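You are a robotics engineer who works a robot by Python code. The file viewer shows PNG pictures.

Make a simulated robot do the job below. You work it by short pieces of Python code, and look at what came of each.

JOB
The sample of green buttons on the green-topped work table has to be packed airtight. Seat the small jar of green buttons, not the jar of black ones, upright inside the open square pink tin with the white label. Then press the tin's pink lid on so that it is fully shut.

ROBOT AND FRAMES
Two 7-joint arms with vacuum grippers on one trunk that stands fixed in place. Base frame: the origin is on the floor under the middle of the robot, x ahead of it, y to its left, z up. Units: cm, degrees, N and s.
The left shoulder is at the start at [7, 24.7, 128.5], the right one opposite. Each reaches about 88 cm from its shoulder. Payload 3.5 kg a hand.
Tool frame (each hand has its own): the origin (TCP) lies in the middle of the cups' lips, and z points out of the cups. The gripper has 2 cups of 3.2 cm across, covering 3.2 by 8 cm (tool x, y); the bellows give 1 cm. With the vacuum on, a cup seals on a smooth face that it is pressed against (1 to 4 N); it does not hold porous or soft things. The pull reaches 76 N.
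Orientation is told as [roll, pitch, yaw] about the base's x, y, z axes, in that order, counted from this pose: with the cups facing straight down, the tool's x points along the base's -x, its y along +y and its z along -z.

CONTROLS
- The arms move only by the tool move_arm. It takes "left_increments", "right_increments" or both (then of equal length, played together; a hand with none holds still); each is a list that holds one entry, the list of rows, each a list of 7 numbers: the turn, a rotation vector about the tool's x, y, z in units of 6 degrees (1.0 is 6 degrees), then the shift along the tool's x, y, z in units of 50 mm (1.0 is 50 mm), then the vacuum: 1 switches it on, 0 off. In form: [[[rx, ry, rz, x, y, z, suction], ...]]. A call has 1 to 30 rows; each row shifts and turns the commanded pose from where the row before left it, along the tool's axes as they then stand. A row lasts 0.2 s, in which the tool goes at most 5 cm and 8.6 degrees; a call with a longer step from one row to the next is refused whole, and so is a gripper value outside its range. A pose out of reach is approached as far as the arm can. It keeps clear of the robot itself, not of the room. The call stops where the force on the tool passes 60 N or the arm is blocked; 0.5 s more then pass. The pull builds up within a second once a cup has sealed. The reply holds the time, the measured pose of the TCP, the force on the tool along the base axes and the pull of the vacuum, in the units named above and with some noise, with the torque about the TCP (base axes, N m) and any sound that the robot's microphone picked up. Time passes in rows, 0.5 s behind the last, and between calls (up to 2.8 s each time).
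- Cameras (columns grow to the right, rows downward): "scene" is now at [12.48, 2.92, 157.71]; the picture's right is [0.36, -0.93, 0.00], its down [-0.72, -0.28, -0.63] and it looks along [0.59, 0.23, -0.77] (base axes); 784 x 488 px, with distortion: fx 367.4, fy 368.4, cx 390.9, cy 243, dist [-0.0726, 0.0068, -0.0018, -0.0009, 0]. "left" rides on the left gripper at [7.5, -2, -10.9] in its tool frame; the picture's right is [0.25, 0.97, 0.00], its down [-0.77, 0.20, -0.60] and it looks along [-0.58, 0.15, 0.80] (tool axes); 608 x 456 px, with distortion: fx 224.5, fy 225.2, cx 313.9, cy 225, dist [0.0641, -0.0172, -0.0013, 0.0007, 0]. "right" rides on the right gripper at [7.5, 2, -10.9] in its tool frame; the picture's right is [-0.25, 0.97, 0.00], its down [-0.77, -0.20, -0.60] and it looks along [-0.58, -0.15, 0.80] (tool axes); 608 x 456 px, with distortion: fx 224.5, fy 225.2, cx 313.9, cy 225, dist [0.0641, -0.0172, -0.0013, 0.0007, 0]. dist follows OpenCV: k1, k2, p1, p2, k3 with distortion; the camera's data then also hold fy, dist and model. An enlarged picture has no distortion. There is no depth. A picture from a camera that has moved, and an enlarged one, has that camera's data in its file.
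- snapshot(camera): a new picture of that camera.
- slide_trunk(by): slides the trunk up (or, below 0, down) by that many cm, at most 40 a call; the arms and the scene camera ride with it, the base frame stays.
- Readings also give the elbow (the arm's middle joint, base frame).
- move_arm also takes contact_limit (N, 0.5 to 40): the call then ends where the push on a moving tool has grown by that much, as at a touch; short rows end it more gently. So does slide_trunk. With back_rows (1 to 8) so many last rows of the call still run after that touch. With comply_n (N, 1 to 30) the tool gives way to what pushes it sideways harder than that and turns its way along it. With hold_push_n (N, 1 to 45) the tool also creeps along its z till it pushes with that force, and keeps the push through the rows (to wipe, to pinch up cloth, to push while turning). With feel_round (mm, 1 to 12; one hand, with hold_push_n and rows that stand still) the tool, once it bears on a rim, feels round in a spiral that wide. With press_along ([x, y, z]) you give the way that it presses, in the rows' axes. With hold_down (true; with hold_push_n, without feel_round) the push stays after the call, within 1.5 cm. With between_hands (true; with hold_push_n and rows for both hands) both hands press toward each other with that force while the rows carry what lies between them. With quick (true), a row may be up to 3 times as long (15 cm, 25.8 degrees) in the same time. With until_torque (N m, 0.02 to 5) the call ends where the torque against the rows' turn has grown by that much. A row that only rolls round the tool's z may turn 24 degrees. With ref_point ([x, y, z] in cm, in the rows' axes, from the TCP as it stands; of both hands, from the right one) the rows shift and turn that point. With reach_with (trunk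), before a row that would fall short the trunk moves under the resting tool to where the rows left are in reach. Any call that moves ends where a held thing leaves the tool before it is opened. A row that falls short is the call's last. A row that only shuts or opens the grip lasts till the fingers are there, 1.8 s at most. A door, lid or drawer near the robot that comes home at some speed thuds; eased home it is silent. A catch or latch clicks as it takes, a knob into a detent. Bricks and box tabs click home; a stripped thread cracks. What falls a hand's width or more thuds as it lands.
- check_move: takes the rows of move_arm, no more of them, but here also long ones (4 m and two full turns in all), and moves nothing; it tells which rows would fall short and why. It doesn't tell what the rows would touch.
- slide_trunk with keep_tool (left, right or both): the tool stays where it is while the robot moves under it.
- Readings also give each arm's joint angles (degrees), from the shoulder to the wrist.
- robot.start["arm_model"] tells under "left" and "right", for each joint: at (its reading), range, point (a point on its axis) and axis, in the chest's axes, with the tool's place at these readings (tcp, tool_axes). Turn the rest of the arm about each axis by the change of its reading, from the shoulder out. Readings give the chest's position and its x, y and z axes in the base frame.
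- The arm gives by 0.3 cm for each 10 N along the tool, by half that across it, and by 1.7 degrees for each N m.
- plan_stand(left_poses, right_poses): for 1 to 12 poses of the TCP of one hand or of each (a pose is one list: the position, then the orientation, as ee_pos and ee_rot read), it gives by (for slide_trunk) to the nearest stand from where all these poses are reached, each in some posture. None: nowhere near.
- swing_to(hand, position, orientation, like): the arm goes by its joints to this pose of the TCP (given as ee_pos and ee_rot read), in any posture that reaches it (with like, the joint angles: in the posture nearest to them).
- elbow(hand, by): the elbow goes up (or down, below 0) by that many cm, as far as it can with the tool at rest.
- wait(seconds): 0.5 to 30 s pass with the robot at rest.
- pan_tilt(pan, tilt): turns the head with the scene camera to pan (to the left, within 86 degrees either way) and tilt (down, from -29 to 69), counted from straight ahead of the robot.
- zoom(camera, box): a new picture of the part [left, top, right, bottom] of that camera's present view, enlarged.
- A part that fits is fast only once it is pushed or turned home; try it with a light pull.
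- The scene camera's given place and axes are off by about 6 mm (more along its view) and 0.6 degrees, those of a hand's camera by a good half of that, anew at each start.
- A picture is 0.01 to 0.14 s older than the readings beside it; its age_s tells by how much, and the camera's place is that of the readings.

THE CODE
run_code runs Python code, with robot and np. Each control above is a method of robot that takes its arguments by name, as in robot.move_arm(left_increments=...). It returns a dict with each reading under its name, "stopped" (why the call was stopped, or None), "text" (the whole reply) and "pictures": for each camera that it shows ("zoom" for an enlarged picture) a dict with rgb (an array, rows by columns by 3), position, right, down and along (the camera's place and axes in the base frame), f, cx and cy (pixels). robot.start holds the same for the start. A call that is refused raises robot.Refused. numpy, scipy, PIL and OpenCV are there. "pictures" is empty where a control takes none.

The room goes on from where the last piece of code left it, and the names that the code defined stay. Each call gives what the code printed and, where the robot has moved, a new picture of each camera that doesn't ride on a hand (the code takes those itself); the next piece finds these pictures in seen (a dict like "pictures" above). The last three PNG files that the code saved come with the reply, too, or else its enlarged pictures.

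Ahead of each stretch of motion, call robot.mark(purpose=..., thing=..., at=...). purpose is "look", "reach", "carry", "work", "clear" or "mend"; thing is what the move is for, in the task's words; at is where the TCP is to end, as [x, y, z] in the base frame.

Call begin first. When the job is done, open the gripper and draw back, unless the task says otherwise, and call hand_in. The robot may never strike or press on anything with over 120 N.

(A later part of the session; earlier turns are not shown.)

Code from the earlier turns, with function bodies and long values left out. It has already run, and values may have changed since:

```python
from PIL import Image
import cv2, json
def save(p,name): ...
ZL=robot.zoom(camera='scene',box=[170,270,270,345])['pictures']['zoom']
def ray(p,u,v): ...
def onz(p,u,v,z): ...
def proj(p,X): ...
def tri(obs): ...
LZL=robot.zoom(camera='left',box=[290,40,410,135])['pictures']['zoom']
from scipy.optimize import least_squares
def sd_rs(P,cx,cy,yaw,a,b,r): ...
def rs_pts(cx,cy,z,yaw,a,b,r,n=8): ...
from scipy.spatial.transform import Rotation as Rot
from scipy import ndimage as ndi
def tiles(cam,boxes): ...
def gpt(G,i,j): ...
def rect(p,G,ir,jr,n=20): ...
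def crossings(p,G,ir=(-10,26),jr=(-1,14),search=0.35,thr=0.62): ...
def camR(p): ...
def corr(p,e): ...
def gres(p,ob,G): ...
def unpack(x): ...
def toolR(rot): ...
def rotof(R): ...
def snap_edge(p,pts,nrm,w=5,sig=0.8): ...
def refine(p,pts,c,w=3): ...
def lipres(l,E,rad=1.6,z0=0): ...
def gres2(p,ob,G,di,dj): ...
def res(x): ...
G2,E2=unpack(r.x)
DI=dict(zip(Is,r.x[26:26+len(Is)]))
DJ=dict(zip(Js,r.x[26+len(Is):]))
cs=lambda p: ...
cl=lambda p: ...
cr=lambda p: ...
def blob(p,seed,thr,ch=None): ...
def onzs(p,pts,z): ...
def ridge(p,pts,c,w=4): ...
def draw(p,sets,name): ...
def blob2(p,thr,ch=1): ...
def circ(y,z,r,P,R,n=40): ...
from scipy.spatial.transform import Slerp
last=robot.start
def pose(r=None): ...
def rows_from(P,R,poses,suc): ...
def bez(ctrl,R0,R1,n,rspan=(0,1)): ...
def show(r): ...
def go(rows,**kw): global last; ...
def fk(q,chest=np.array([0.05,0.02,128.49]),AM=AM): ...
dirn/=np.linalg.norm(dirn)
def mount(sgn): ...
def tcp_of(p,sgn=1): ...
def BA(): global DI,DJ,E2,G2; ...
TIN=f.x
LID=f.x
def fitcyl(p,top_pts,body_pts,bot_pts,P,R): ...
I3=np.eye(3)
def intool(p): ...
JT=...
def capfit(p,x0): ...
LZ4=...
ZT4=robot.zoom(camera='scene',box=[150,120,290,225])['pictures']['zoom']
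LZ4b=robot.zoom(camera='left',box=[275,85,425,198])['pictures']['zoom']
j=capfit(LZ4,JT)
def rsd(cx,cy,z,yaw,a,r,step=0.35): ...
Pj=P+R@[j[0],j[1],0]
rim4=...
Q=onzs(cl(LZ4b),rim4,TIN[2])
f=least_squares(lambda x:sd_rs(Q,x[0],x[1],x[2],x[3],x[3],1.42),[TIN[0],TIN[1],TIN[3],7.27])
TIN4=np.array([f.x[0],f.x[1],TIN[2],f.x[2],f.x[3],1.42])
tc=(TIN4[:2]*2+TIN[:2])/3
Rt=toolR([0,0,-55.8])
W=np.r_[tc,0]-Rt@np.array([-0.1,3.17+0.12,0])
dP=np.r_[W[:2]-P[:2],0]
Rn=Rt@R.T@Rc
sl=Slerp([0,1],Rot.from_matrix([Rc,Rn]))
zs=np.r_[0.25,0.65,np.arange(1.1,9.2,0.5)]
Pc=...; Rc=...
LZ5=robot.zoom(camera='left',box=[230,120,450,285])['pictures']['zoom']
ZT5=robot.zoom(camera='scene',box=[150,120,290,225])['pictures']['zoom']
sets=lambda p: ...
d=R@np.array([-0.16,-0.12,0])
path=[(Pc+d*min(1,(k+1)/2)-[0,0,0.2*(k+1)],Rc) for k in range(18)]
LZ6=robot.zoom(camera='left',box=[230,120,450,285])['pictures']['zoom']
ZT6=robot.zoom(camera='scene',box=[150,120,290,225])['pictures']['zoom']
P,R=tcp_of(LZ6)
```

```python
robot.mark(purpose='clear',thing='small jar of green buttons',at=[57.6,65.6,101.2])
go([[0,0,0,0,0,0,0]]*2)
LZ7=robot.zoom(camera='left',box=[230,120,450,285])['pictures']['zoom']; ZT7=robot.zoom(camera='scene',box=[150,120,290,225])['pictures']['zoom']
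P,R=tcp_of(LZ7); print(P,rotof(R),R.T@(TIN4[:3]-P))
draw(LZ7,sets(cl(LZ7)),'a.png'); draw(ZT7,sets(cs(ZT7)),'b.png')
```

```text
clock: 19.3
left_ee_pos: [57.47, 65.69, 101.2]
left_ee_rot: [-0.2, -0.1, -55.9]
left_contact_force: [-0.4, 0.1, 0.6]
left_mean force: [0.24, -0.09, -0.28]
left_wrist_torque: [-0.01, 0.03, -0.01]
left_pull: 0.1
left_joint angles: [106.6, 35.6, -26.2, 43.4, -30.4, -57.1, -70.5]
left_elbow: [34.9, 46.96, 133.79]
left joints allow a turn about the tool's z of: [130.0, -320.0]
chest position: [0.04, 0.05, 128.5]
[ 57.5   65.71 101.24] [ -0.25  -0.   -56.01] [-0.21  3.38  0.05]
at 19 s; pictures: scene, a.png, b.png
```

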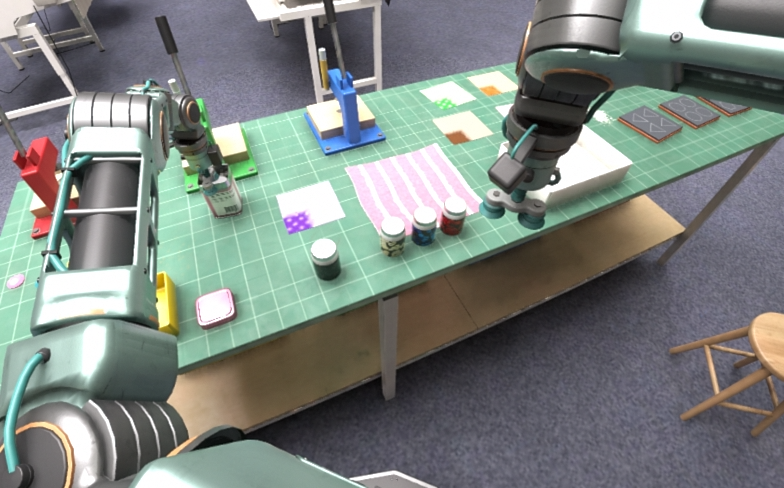

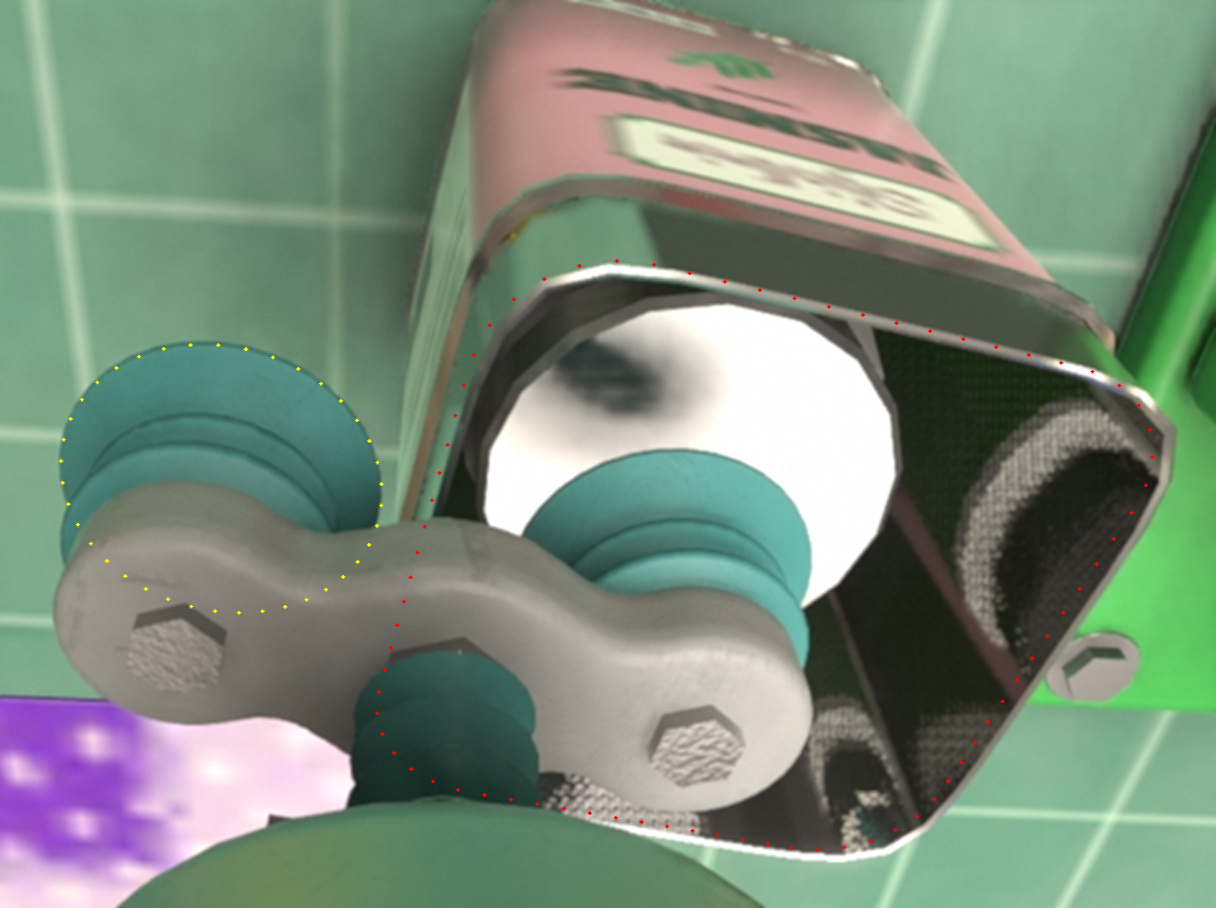

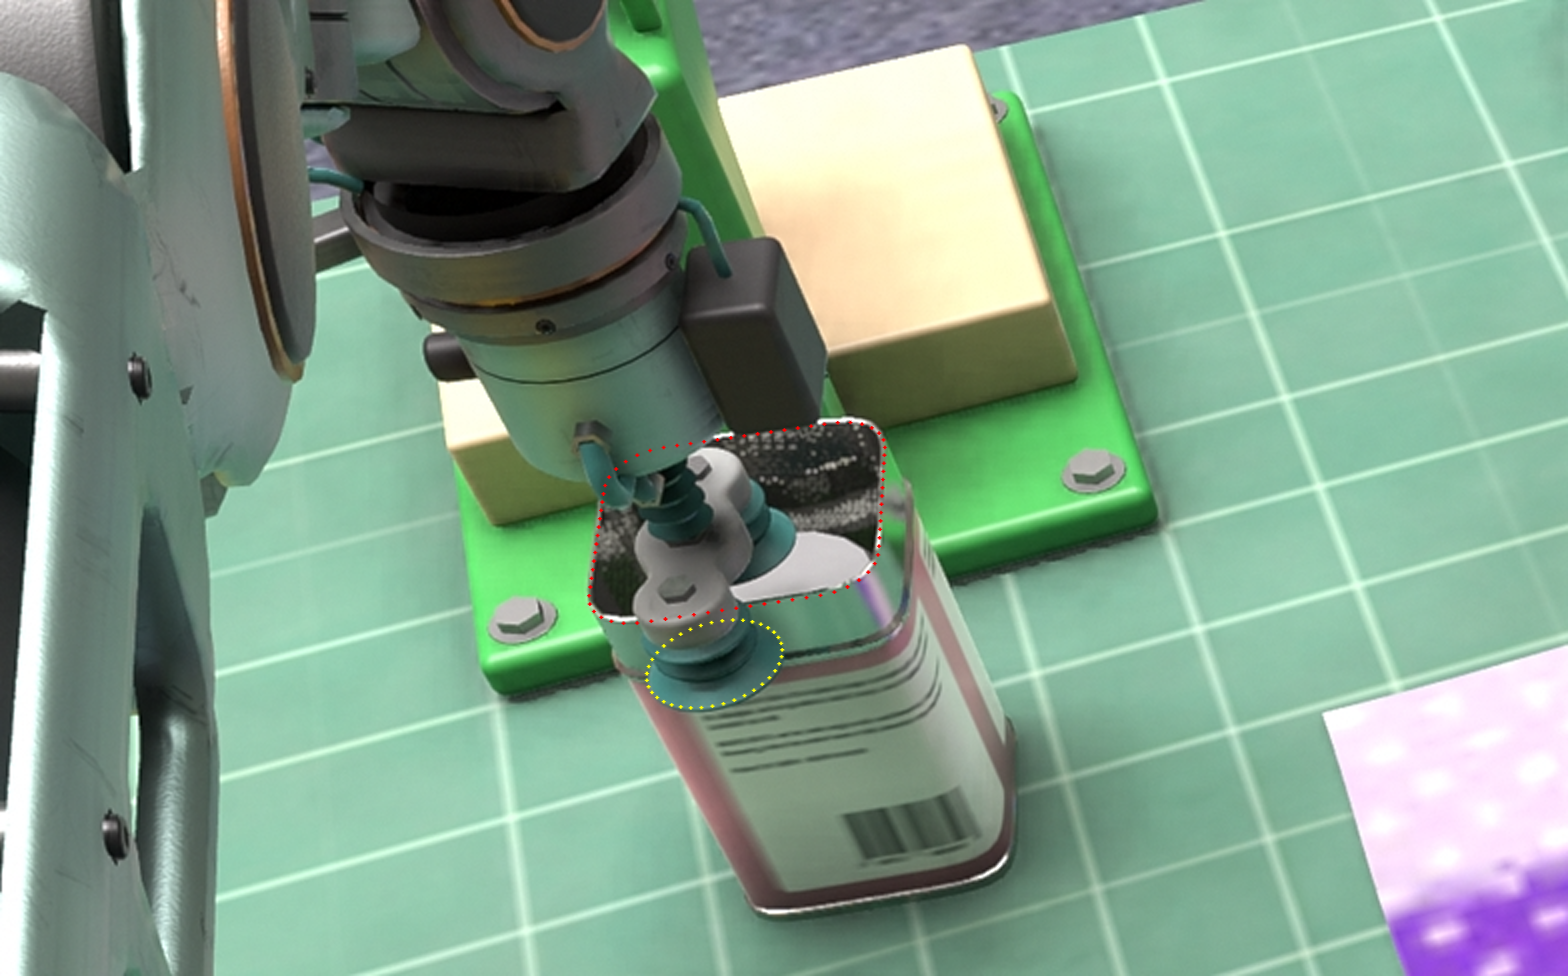

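```python
cp=np.array([(487,510),(489,455),(517,397),(570,347),(645,313),(730,304),(805,320),(862,358),(892,412),(894,475),(878,530),(845,572),(810,603)])/2-0.25
f=least_squares(lambda x:np.linalg.norm(onzs(cl(LZ7),cp,x[2])[:,:2]-x[:2],axis=1)-2.57,[60.4,67.4,98.5]);print('jar top in tin',f.x,np.abs(f.fun).max())
rim7=np.array([(615,270),(700,282),(800,303),(900,325),(1000,348),(1090,372),(1140,397),(1167,432),(1162,480),(1110,565),(1040,670),(980,755),(920,828),(885,851),(835,857),(740,847),(620,828),(545,285),(490,345),(468,410),(445,490)])/2-0.25
Q=onzs(cl(LZ7),rim7,TIN[2]); f=least_squares(lambda x:sd_rs(Q,x[0],x[1],x[2],x[3],x[4],1.42),[TIN[0],TIN[1],TIN[3],7.27,7.27]); print('tin',f.x,np.abs(f.fun).max())
TIN7=np.array([f.x[0],f.x[1],TIN[2],f.x[2],7.27,1.42])
q=last['left_joint angles']; X,Rr,pts=fk(q); print(X,rotof(Rr),np.linalg.norm(pts[5]-pts[1]))
for j5 in (-60,-45,-30,-15,0,15,30,45,60):
    print(j5,[np.linalg.norm(np.diff(fk([q[0],q[1],q[2],e,j5,q[5],q[6]])[2][[1,5]],axis=0)).round(2) for e in (10,15,20,25,30,35,40)])
P,R=pose()
for yaw in (-10.7,-55.7,-100.7):
  for ex in (-1,0,0.4,0.7,1,1.5):
    t=np.array([60.47,67.48,101])+dirn*ex
    print(yaw,ex,robot.check_move(left_increments=[rows_from(P,R,[(t,toolR([0,0,yaw]))],0)])['text'][:110])
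```

```text
jar top in tin [60.23 67.34 98.93] 0.03512686689581779
tin [ 60.6   67.44 -55.17   7.4    7.32] 0.04959270618855527
[ 57.46  65.72 101.17] [ -0.24  -0.09 -55.99] 65.63427244300567
-60 [np.float64(65.85), np.float64(65.81), np.float64(65.65), np.float64(65.37), np.float64(64.97), np.float64(64.44), np.float64(63.8)]
-45 [np.float64(67.33), np.float64(67.29), np.float64(67.11), np.float64(66.82), np.float64(66.39), np.float64(65.84), np.float64(65.17)]
-30 [np.float64(68.45), np.float64(68.39), np.float64(68.21), np.float64(67.9), np.float64(67.46), np.float64(66.89), np.float64(66.2)]
-15 [np.float64(69.14), np.float64(69.08), np.float64(68.89), np.float64(68.57), np.float64(68.13), np.float64(67.55), np.float64(66.84)]
0 [np.float64(69.37), np.float64(69.31), np.float64(69.12), np.float64(68.8), np.float64(68.35), np.float64(67.77), np.float64(67.06)]
15 [np.float64(69.14), np.float64(69.08), np.float64(68.89), np.float64(68.57), np.float64(68.12), np.float64(67.55), np.float64(66.84)]
30 [np.float64(68.44), np.float64(68.39), np.float64(68.21), np.float64(67.9), np.float64(67.46), np.float64(66.89), np.float64(66.2)]
45 [np.float64(67.33), np.float64(67.28), np.float64(67.11), np.float64(66.81), np.float64(66.39), np.float64(65.84), np.float64(65.16)]
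60 [np.float64(65.85), np.float64(65.81), np.float64(65.65), np.float64(65.37), np.float64(64.96), np.float64(64.44), np.float64(63.79)]
-10.7 -1 every row is in reach
-10.7 0 every row is in reach
-10.7 0.4 every row is in reach
-10.7 0.7 left hand would fall short: row 1 (row 1: the arm is stretched; short by 0.3 cm and 3.0 degrees; the last pose
-10.7 1 left hand would fall short: row 1 (row 1: the arm is stretched; short by 0.6 cm and 5.0 degrees; the last pose
-10.7 1.5 left hand would fall short: row 1 (row 1: the arm is stretched; short by 1.1 cm and 9.0 degrees; no clear post
-55.7 -1 every row is in reach
-55.7 0 every row is in reach
-55.7 0.4 every row is in reach
-55.7 0.7 left hand would fall short: row 1 (row 1: the arm is stretched; short by 0.4 cm and 0.0 degrees; the last pose
-55.7 1 left hand would fall short: row 1 (row 1: the arm is stretched; short by 0.7 cm and 0.0 degrees; the last pose
-55.7 1.5 left hand would fall short: row 1 (row 1: the arm is stretched; short by 1.3 cm and 0.0 degrees; no clear post
-100.7 -1 every row is in reach
-100.7 0 every row is in reach
-100.7 0.4 every row is in reach
-100.7 0.7 left hand would fall short: row 1 (row 1: the arm is stretched; short by 0.3 cm and 3.0 degrees; the last pose
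-100.7 1 left hand would fall short: row 1 (row 1: the arm is stretched; short by 0.6 cm and 5.0 degrees; the last pose
-100.7 1.5 left hand would fall short: row 1 (row 1: the arm is stretched; short by 1.1 cm and 9.0 degrees; no clear post
at 19 s; pictures: scene
```

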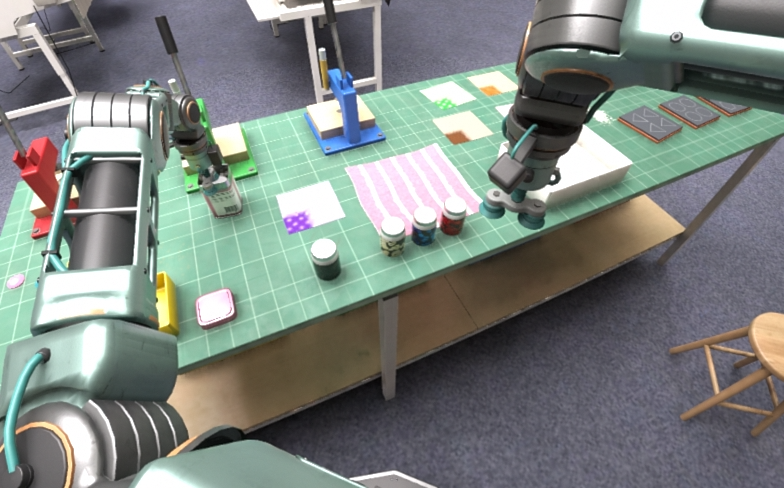

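```python
Pc=np.array([57.5,65.7,101.22]); Rc=toolR([-0.3,0.03,-56.03])
Rl=toolR([0,0,-45.2]); GL=np.array(LID[:3])-1.15*Rl[:,1]
path=bez([Pc,Pc+[0,0,8],Pc+[-6,-4,9],GL+[2,1,16],GL+[0,0,10],GL+[0,0,1.3]],Rc,Rl,19,(0.1,0.9))
rows3=rows_from(Pc,Rc,path,0); print(np.array([p for p,_ in path]),np.abs(np.array(rows3)).max(0))
c=robot.check_move(left_increments=[rows3])['text']; print(c)
if 'every row' in c:
    robot.mark(purpose='reach',thing="tin's pink lid",at=[float(v) for v in GL])
    go(rows3); Pc,Rc=path[-1]
    LZ8=robot.zoom(camera='left',box=[205,130,435,302])['pictures']['zoom']
    P,R=tcp_of(LZ8); print(P,rotof(R),GL,R.T@(LID[:3]-P))
    draw(LZ8,[(proj(cl(LZ8),rsd(*LID)),(0,0,255))],'a.png')
    ZT8=robot.zoom(camera='scene',box=[160,150,290,231])['pictures']['zoom']; draw(ZT8,[(proj(cs(ZT8),rsd(*TIN7)),(255,0,0)),(proj(cs(ZT8),circ(0,0,2.57,np.array([60.23,67.34,98.93]),I3)),(0,0,255))],'b.png')
```

```text
[[ 57.5   65.7  101.55]
 [ 57.43  65.65 102.48]
 [ 57.13  65.45 103.91]
 [ 56.26  64.88 105.53]
 [ 54.65  63.83 106.84]
 [ 52.51  62.44 107.58]
 [ 50.08  60.87 107.84]
 [ 47.49  59.2  107.69]
 [ 44.83  57.5  107.19]
 [ 42.19  55.83 106.36]
 [ 39.69  54.24 105.18]
 [ 37.42  52.82 103.63]
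 [ 35.57  51.67 101.72]
 [ 34.27  50.88  99.55]
 [ 33.55  50.45  97.37]
 [ 33.25  50.27  95.46]
 [ 33.15  50.22  93.99]
 [ 33.13  50.21  93.05]
 [ 33.13  50.2   92.73]] [0.   0.   0.18 0.08 0.63 0.44 0.  ]
every row is in reach
clock: 23.6
left_ee_pos: [33.2, 49.91, 92.74]
left_ee_rot: [-0.2, -0.2, -45.3]
left_contact_force: [-0.1, 0.2, 0.5]
left_wrist_torque: [0.04, -0.01, 0.01]
left_pull: 0.1
left_joint angles: [117.5, 18.2, -42.2, 119.1, -29.5, -1.0, -80.9]
left_elbow: [37.5, 37.79, 141.75]
left joints allow a turn about the tool's z of: [100.0, -270.0]
chest position: [0.05, 0.03, 128.5]
[33.35 49.94 92.78] [ -0.13  -0.16 -45.24] [33.13 50.2  91.43] [0.34 1.18 1.35]
at 24 s; pictures: scene, a.png, b.png
```

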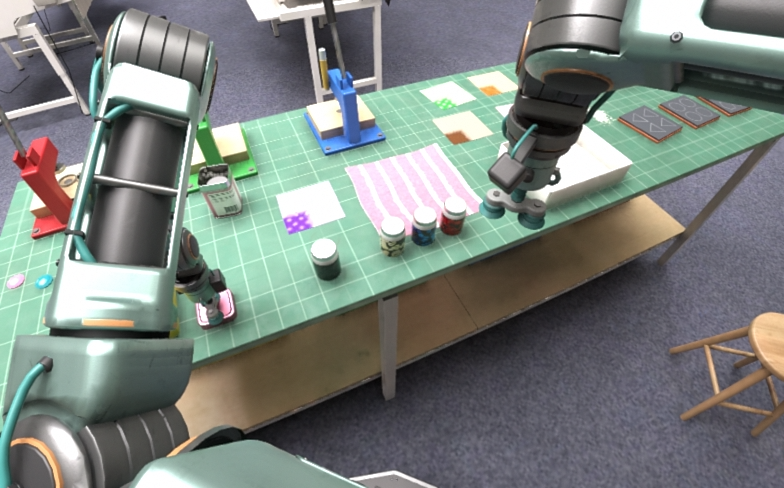

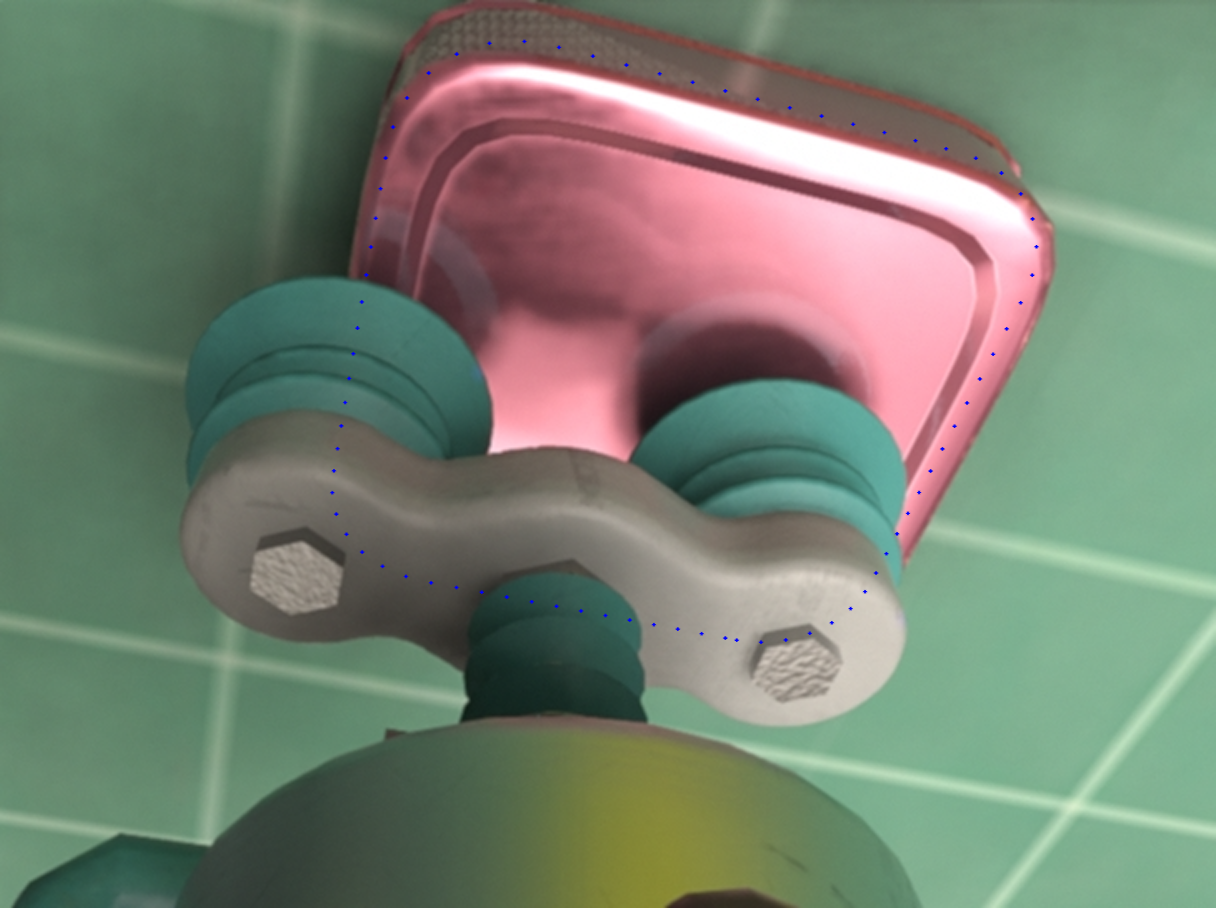

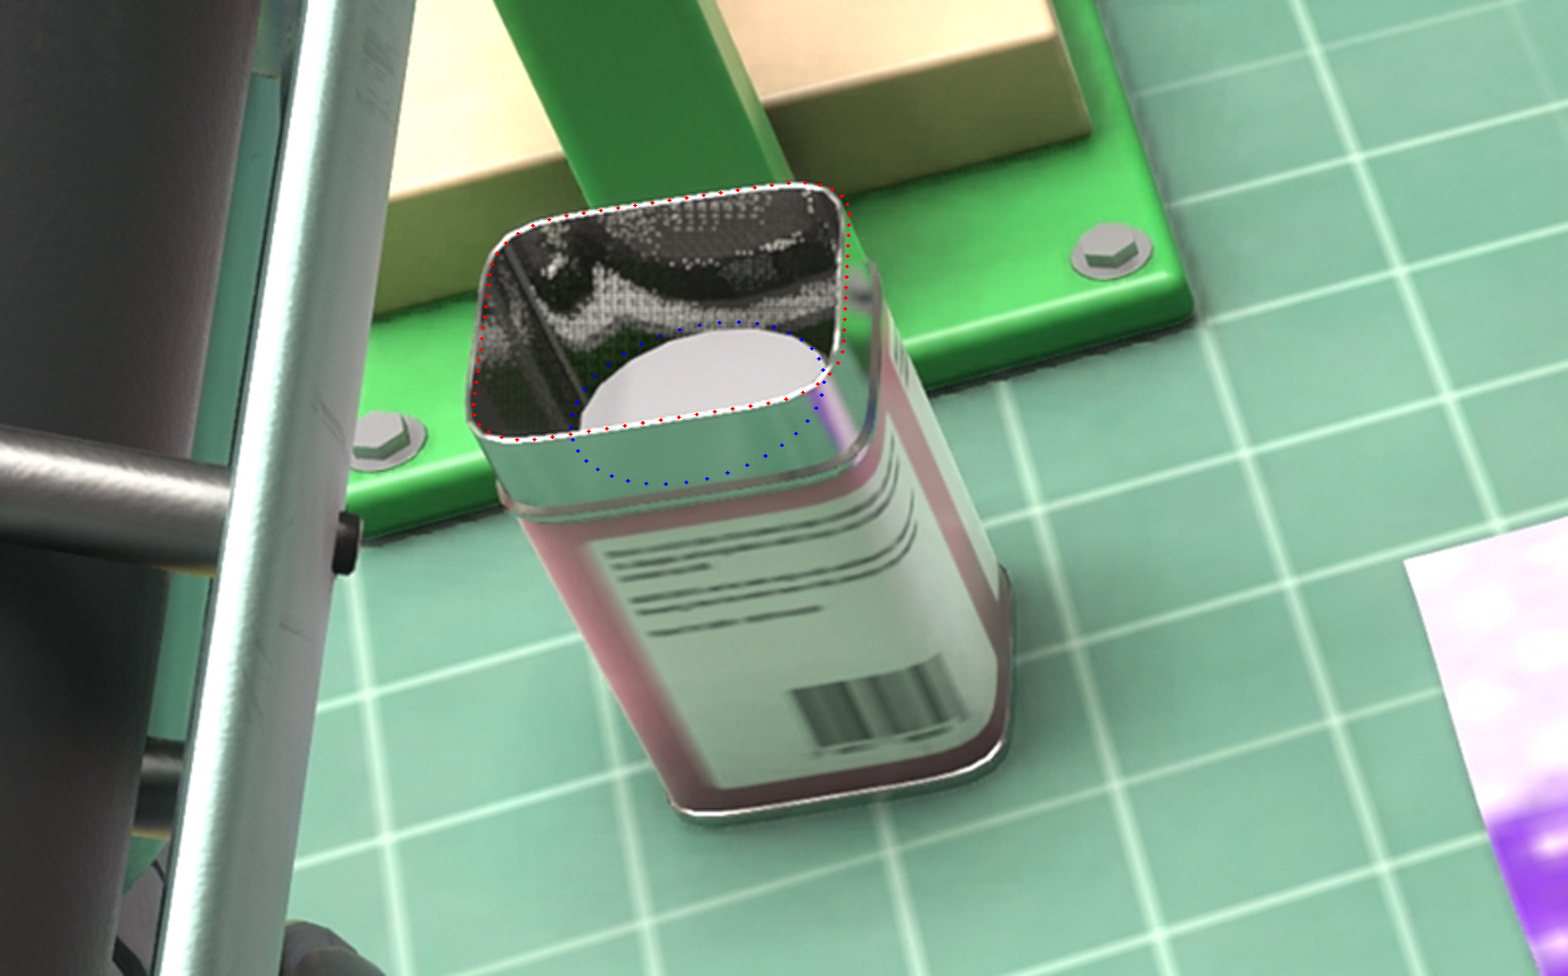

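```python
rows=[[0,0,0,0.09/5,0.01/5,0.45/5,0]]*2+[[0,0,0,0,0,0.25/5,0]]+[[0,0,0,0,0,0.15/5,0]]+[[0,0,0,0,0,0.12/5,1]]*4
go(rows,contact_limit=3.5)
LZ9=robot.zoom(camera='left',box=[205,120,455,308])['pictures']['zoom']
P,R=tcp_of(LZ9); print(P,rotof(R),GL,R.T@(LID[:3]-P), fk(last['left_joint angles'])[0])
draw(LZ9,[(proj(cl(LZ9),rsd(*LID)),(0,0,255))],'a.png')
ZL9=robot.zoom(camera='scene',box=[170,270,270,345])['pictures']['zoom']; draw(ZL9,[(proj(cs(ZL9),rsd(*LID)),(0,0,255))],'b.png')
```

```text
clock: 25.4
left_ee_pos: [33.09, 50.15, 91.38]
left_ee_rot: [0.0, 0.1, -45.3]
left_contact_force: [0.1, 0.5, 0.2]
left_wrist_torque: [0.04, -0.03, 0.0]
left_pull: 37.6
left_joint angles: [115.4, 19.0, -41.0, 118.0, -29.1, 0.3, -80.7]
left_elbow: [37.85, 38.15, 140.39]
left joints allow a turn about the tool's z of: [100.0, -270.0]
chest position: [0.04, -0.0, 128.5]
stopped in row 6 (left hand): the force on the tool changed by as much as was asked; the commanded pose now lies on the row's line, as far along as the tool got
[33.14 50.07 91.46] [ -0.04   0.1  -45.16] [33.13 50.2  91.43] [0.1  1.24 0.03] [33.13 50.15 91.45]
at 25 s; pictures: scene, a.png, b.png
```

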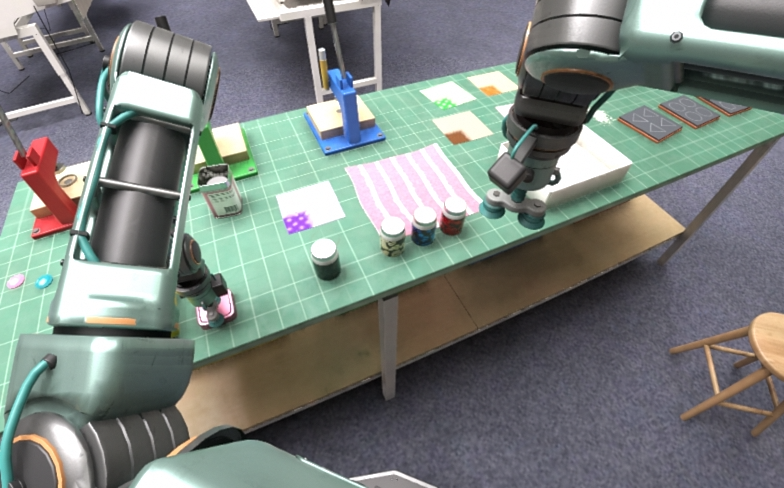

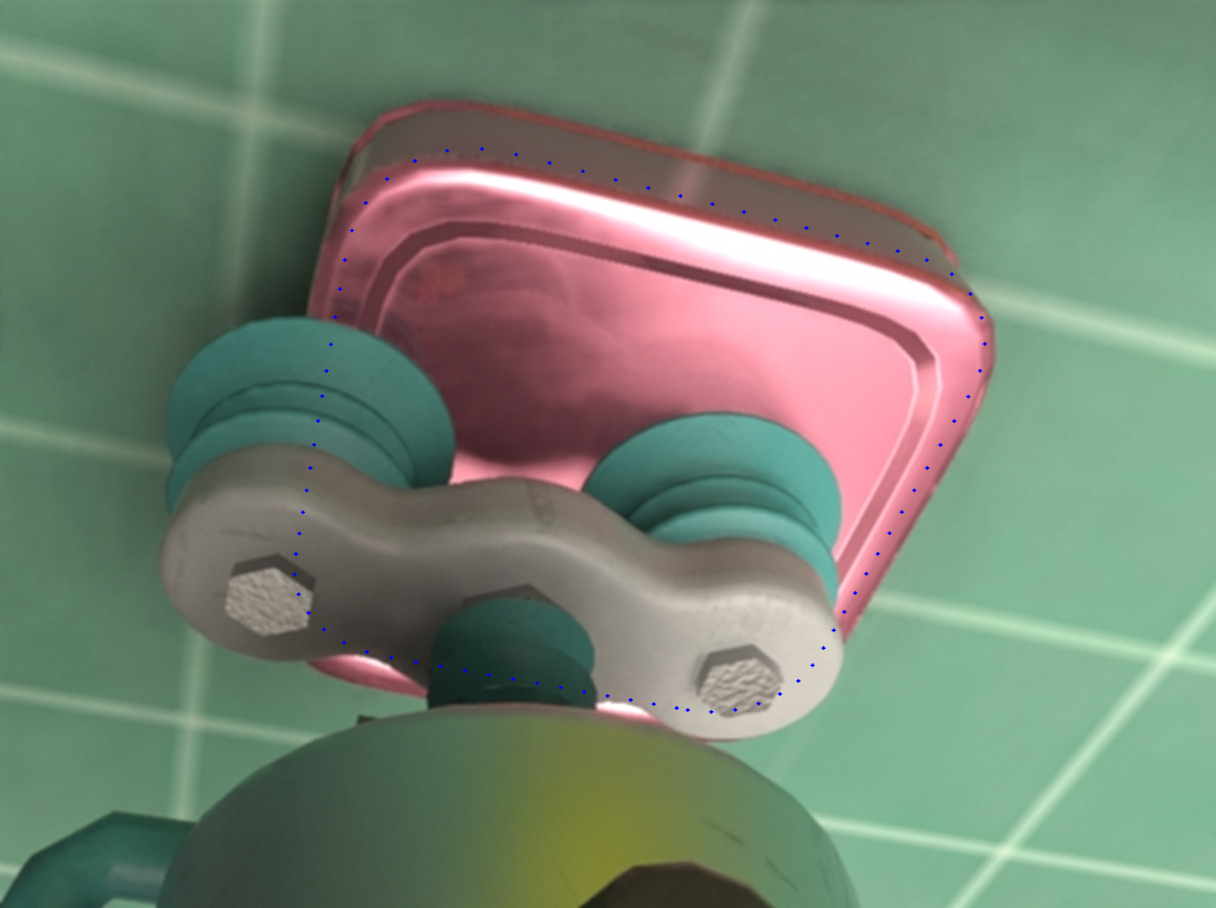

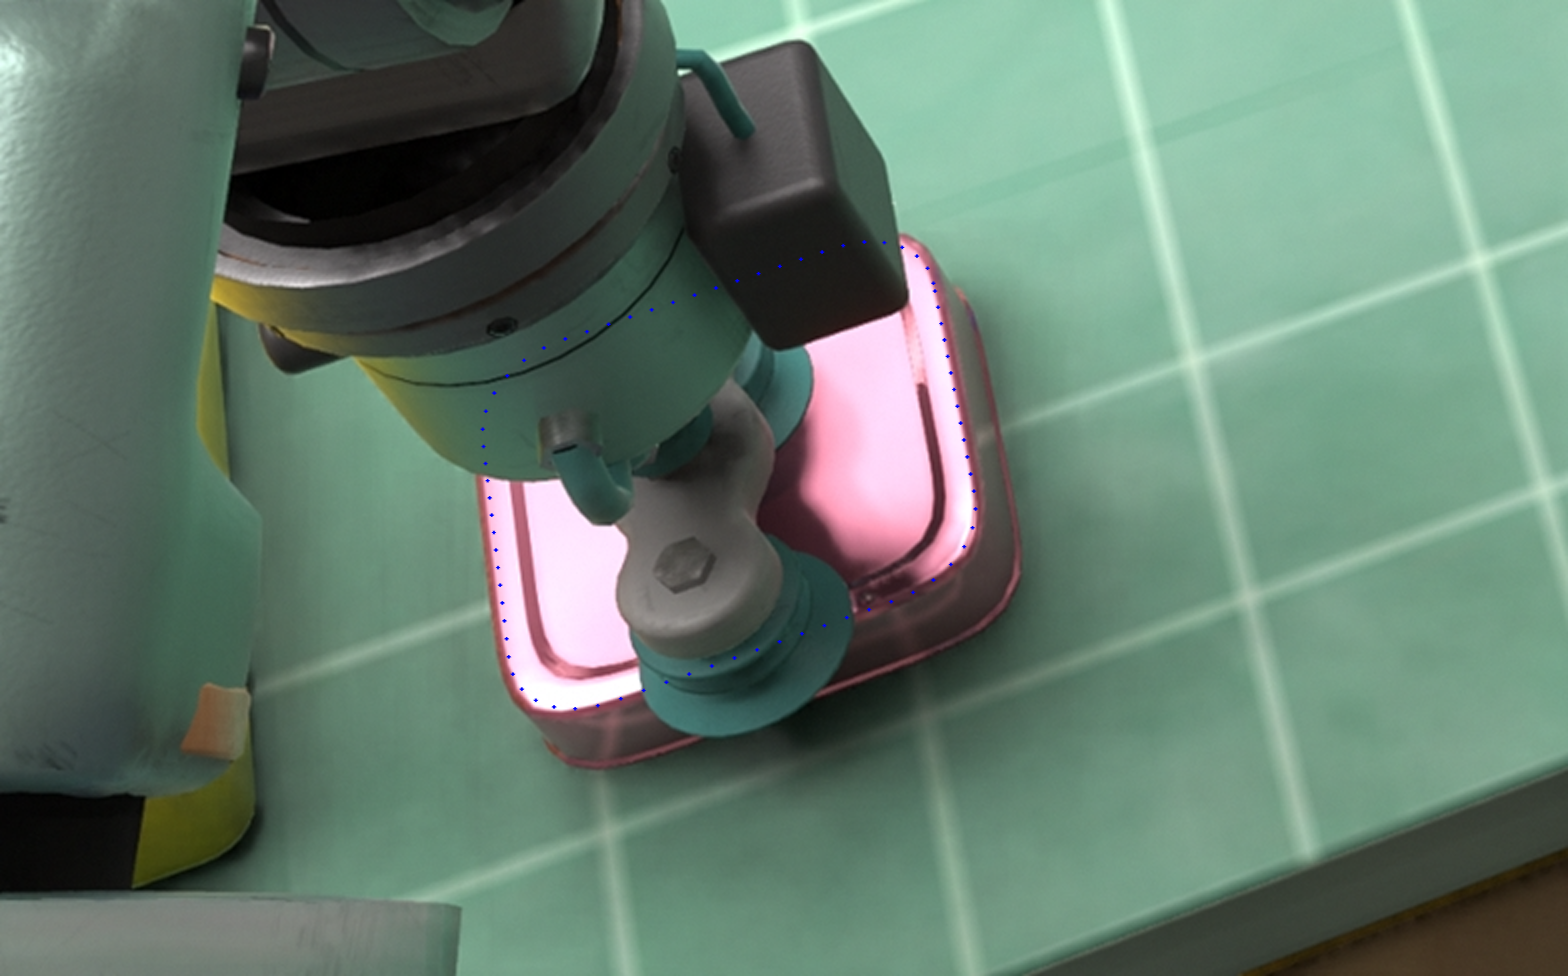

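```python
gro=np.array([(358,325),(370,290),(385,262),(410,237),(450,223),(495,223),(560,235),(650,254),(750,277),(830,296),(885,312),(922,332),(940,358),(942,395),(925,432),(890,495),(860,545),(840,578)])/2-0.25
Q=onzs(intool(LZ9),gro,0.0); f=least_squares(lambda x:sd_rs(Q,x[0],x[1],x[2],x[3],x[3],x[4]),[0,1.15,0,6.5,1.2]); print('groove',f.x,np.abs(f.fun).max()); LT=f.x
Q=onzs(cl(LZL),np.array([(312,420),(330,378),(420,305),(550,218),(650,158),(700,153),(740,195),(800,340),(862,510),(862,580),(820,630),(700,705),(560,792),(510,803),(470,775),(400,635),(325,478)])/2-.25,LID[2]); f=least_squares(lambda x:sd_rs(Q,x[0],x[1],x[2],x[3],x[3],x[4]),[34,51,-45,6.5,1.2]); print('groove far',f.x,np.abs(f.fun).max())
TINC=np.array([60.52,67.45]); TYAW=-55.45
Rt=toolR([0,0,TYAW+LT[2]])
TL_=np.r_[TINC,103.7]-Rt@np.array([LT[0],LT[1],0]); print(TL_)
Pc=np.array([33.13,50.13,91.44]); Rc=toolR([-0.1,-0.05,-45.25])
path=bez([Pc,Pc+[0,0,9],Pc+[2,1,16],TL_+[-7,-4,5],TL_+[0,0,5],TL_],Rc,Rt,21,(0.1,0.9))
rows4=rows_from(Pc,Rc,path,1); print(np.array([p for p,_ in path]))
c=robot.check_move(left_increments=[rows4])['text']; print(c)
if 'every row' in c and abs(LT[2])<1.5 and abs(LT[0])<0.4:
    robot.mark(purpose='carry',thing="tin's pink lid",at=[float(TL_[0]),float(TL_[1]),102.3])
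    go(rows4); Pc,Rc=path[-1]
    LZ10=robot.zoom(camera='left',box=[205,105,455,293])['pictures']['zoom']
    P,R=tcp_of(LZ10); X,Rr,_=fk(last['left_joint angles'],np.array(last['chest position'])); print(P,rotof(R),X,rotof(Rr))
    draw(LZ10,[(proj(cl(LZ10),rsd(*TINC,101.2,TYAW,7.27,1.42)),(0,0,255))],'a.png')
    ZT10=robot.zoom(camera='scene',box=[160,142,290,223])['pictures']['zoom']; draw(ZT10,[],'b.png')
```

```text
groove [-0.29  1.27 -0.65  6.71  1.22] 0.0519395845292272
groove far [ 33.92  51.   -45.     6.46   1.07] 0.06972361891304957
[ 59.3   66.98 103.7 ]
[[ 33.13  50.13  91.71]
 [ 33.14  50.14  92.5 ]
 [ 33.2   50.17  93.74]
 [ 33.39  50.28  95.38]
 [ 33.83  50.55  97.31]
 [ 34.68  51.09  99.37]
 [ 36.02  51.96 101.33]
 [ 37.81  53.13 103.03]
 [ 39.91  54.5  104.41]
 [ 42.2   56.01 105.49]
 [ 44.58  57.57 106.3 ]
 [ 47.    59.15 106.88]
 [ 49.38  60.7  107.25]
 [ 51.66  62.18 107.42]
 [ 53.8   63.55 107.38]
 [ 55.73  64.78 107.12]
 [ 57.36  65.8  106.6 ]
 [ 58.56  66.54 105.76]
 [ 59.15  66.89 104.74]
 [ 59.29  66.98 103.97]
 [ 59.3   66.98 103.7 ]]
every row is in reach
clock: 29.8
left_ee_pos: [59.19, 67.04, 103.74]
left_ee_rot: [0.2, 0.2, -55.9]
left_contact_force: [0.2, 0.5, -0.6]
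left_wrist_torque: [0.03, -0.01, -0.02]
left_pull: 38.2
left_joint angles: [103.3, 38.5, -19.5, 31.4, -27.9, -66.5, -71.3]
left_elbow: [34.09, 47.59, 131.76]
left joints allow a turn about the tool's z of: [110.0, -300.0]
chest position: [0.04, 0.01, 128.5]
[ 59.16  67.04 103.68] [  0.08   0.15 -55.9 ] [ 59.18  67.11 103.77] [  0.16   0.21 -55.94]
at 30 s; pictures: scene, a.png, b.png
```

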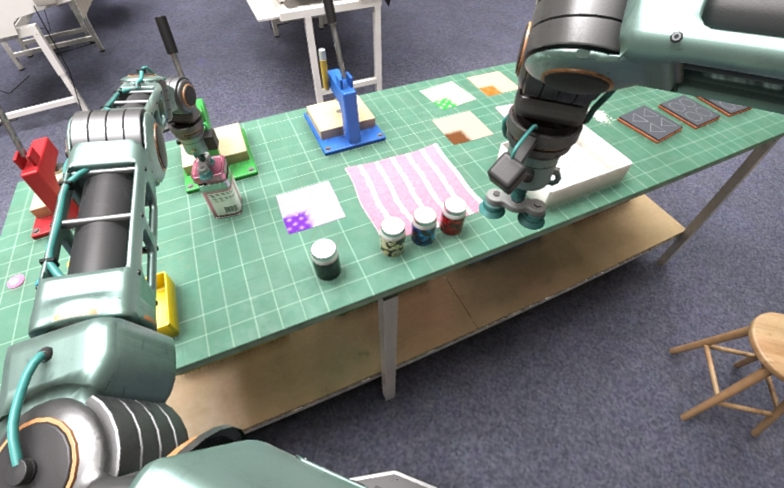

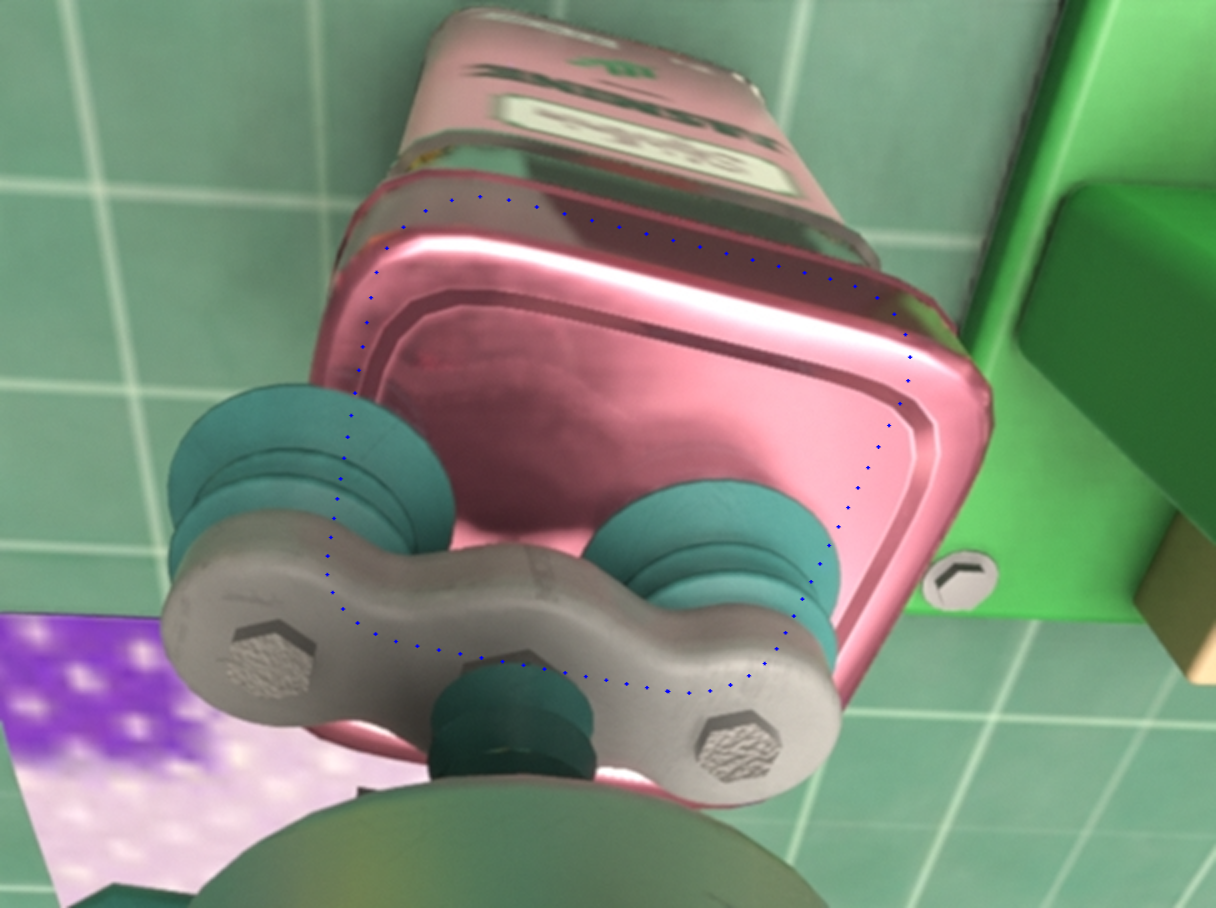

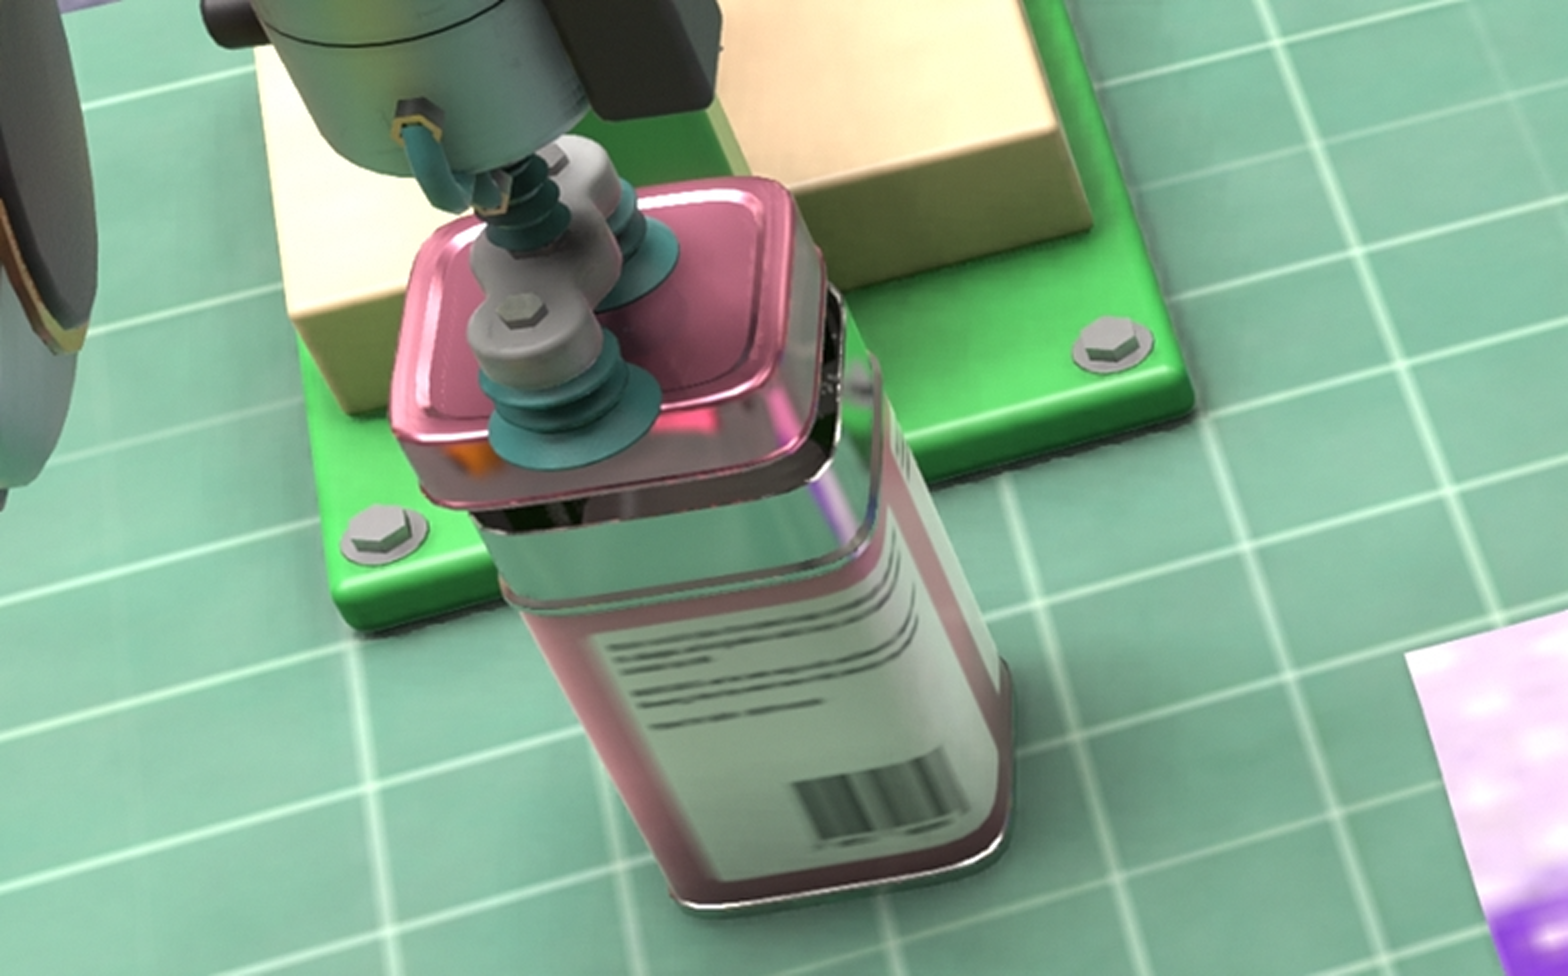

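```python
TL10=tiles('left',[[30,0,250,165],[30,100,250,265],[200,0,420,165],[200,100,420,265],[380,150,600,315]])
ob=sum([crossings(cl(p),G2,thr=0.72,search=0.2) for p in TL10],[]); print(len(ob))
base=cl(LZ10)
f=least_squares(lambda e:np.r_[gres2(corr(base,e),ob,G2,DI,DJ).ravel()/0.0004,e/0.2],np.zeros(6),loss='soft_l1',f_scale=2); e10=f.x; print(e10,np.median(np.abs(f.fun)))
h10=corr(base,e10); s10=cs(ZT10)
H=lambda a:np.array(a,float)/2-0.25
rimS8=ridge(ZT8,H([(560,215),(620,206),(700,195),(780,185),(820,185),(842,205),(841,260),(837,330),(830,365),(800,394),(740,406),(660,418),(580,431),(520,439),(480,433),(469,400),(474,340),(481,280),(500,240)]),(328,155),2.5)
Q=onzs(cs(ZT8),rimS8,101.2); f=least_squares(lambda x:sd_rs(Q,*x),[60.5,67.45,-55.5,7.27,7.27,1.42]); print('tin scene',f.x,np.abs(f.fun).max()); TS8=f.x
beadS=H([(440,504),(470,508),(520,502),(580,493),(650,482),(720,471),(770,460),(800,438),(817,395),(822,340),(825,280)])
beadH=H([(343,245),(360,210),(390,183),(430,171),(480,174),(560,192),(650,213),(750,237),(840,260),(890,275),(930,298),(952,325)])
def show_pts(p,pts,name,box,sc=5):
    im=cv2.resize(p['rgb'][box[1]:box[3],box[0]:box[2]],None,fx=sc,fy=sc,interpolation=cv2.INTER_CUBIC)
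    for P_,col in pts:
        for q in P_: cv2.circle(im,(int(round(((q[0]-box[0]+.5)*sc-.5)*16)),int(round(((q[1]-box[1]+.5)*sc-.5)*16))),24,col,-1,cv2.LINE_AA,4)
    Image.fromarray(im).save(name)
def redridge(p,pts,c,w=3):
    a=p['rgb'].astype(float); im=ndi.gaussian_filter(a[...,0]-a[...,1],0.8); out=[]
    for q in np.array(pts,float):
        n=q-np.array(c);n/=np.linalg.norm(n); t=np.arange(-w,w+.01,.2); xy=q+t[:,None]*n
        out.append(xy[ndi.map_coordinates(im,[xy[:,1],xy[:,0]],order=3).argmax()])
    return np.array(out)
beadS=redridge(ZT10,beadS,(310,185),1.5); beadH=redridge(LZ10,beadH,(310,220),1.5)
f=least_squares(lambda x:np.r_[sd_rs(onzs(s10,beadS,x[2]),x[0],x[1],x[3],x[4],x[4],x[5]),sd_rs(onzs(h10,beadH,x[2]),x[0],x[1],x[3],x[4],x[4],x[5]),(x[2]-102.27)/0.1*0.03],[60.5,67.45,102.25,-55.5,7.8,1.6]); print('lid bead',f.x,np.abs(f.fun).max()); LB=f.x
print(np.sqrt(np.diag(np.linalg.inv(f.jac.T@f.jac)))*0.03)
b0S=redridge(ZL,H([(570,763),(610,766),(700,735),(800,700),(900,666),(970,637),(1005,605),(1018,560),(1005,470),(985,370)]),(380,260),1.5)
f=least_squares(lambda x:sd_rs(onzs(cs(ZL),b0S,90.0),LID[0],LID[1],LID[3],x[0],x[1],x[2]),[7.8,7.8,1.6]); print('bead on table',f.x)
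show_pts(ZT10,[(beadS,(0,0,255)),(proj(s10,rsd(*LB)),(0,255,0)),(proj(s10,rsd(TS8[0],TS8[1],101.2,TS8[2],7.27,1.42)),(255,0,0))],'a.png',(180,70,460,320))
show_pts(LZ10,[(beadH,(0,0,255)),(proj(h10,rsd(*LB)),(0,255,0)),(proj(h10,rsd(TS8[0],TS8[1],99.3,TS8[2],7.55,1.55)),(255,0,0)),(proj(h10,rsd(TS8[0],TS8[1],90.1,TS8[2],7.55,1.55)),(255,255,0))],'b.png',(140,0,520,240),4)
```

```text
23
[ 0.07  0.02  0.03 -0.1   0.08  0.06] 0.3248005225539585
tin scene [ 60.48  67.53 -55.32   7.27   7.21   1.44] 0.042913451809168945
lid bead [ 60.25  67.66 102.32 -55.94   7.69   1.5 ] 0.04753672068617254
[0.02 0.01 0.02 0.27 0.03 0.05]
bead on table [7.76 7.77 1.51]
at 30 s; pictures: a.png, b.png
```

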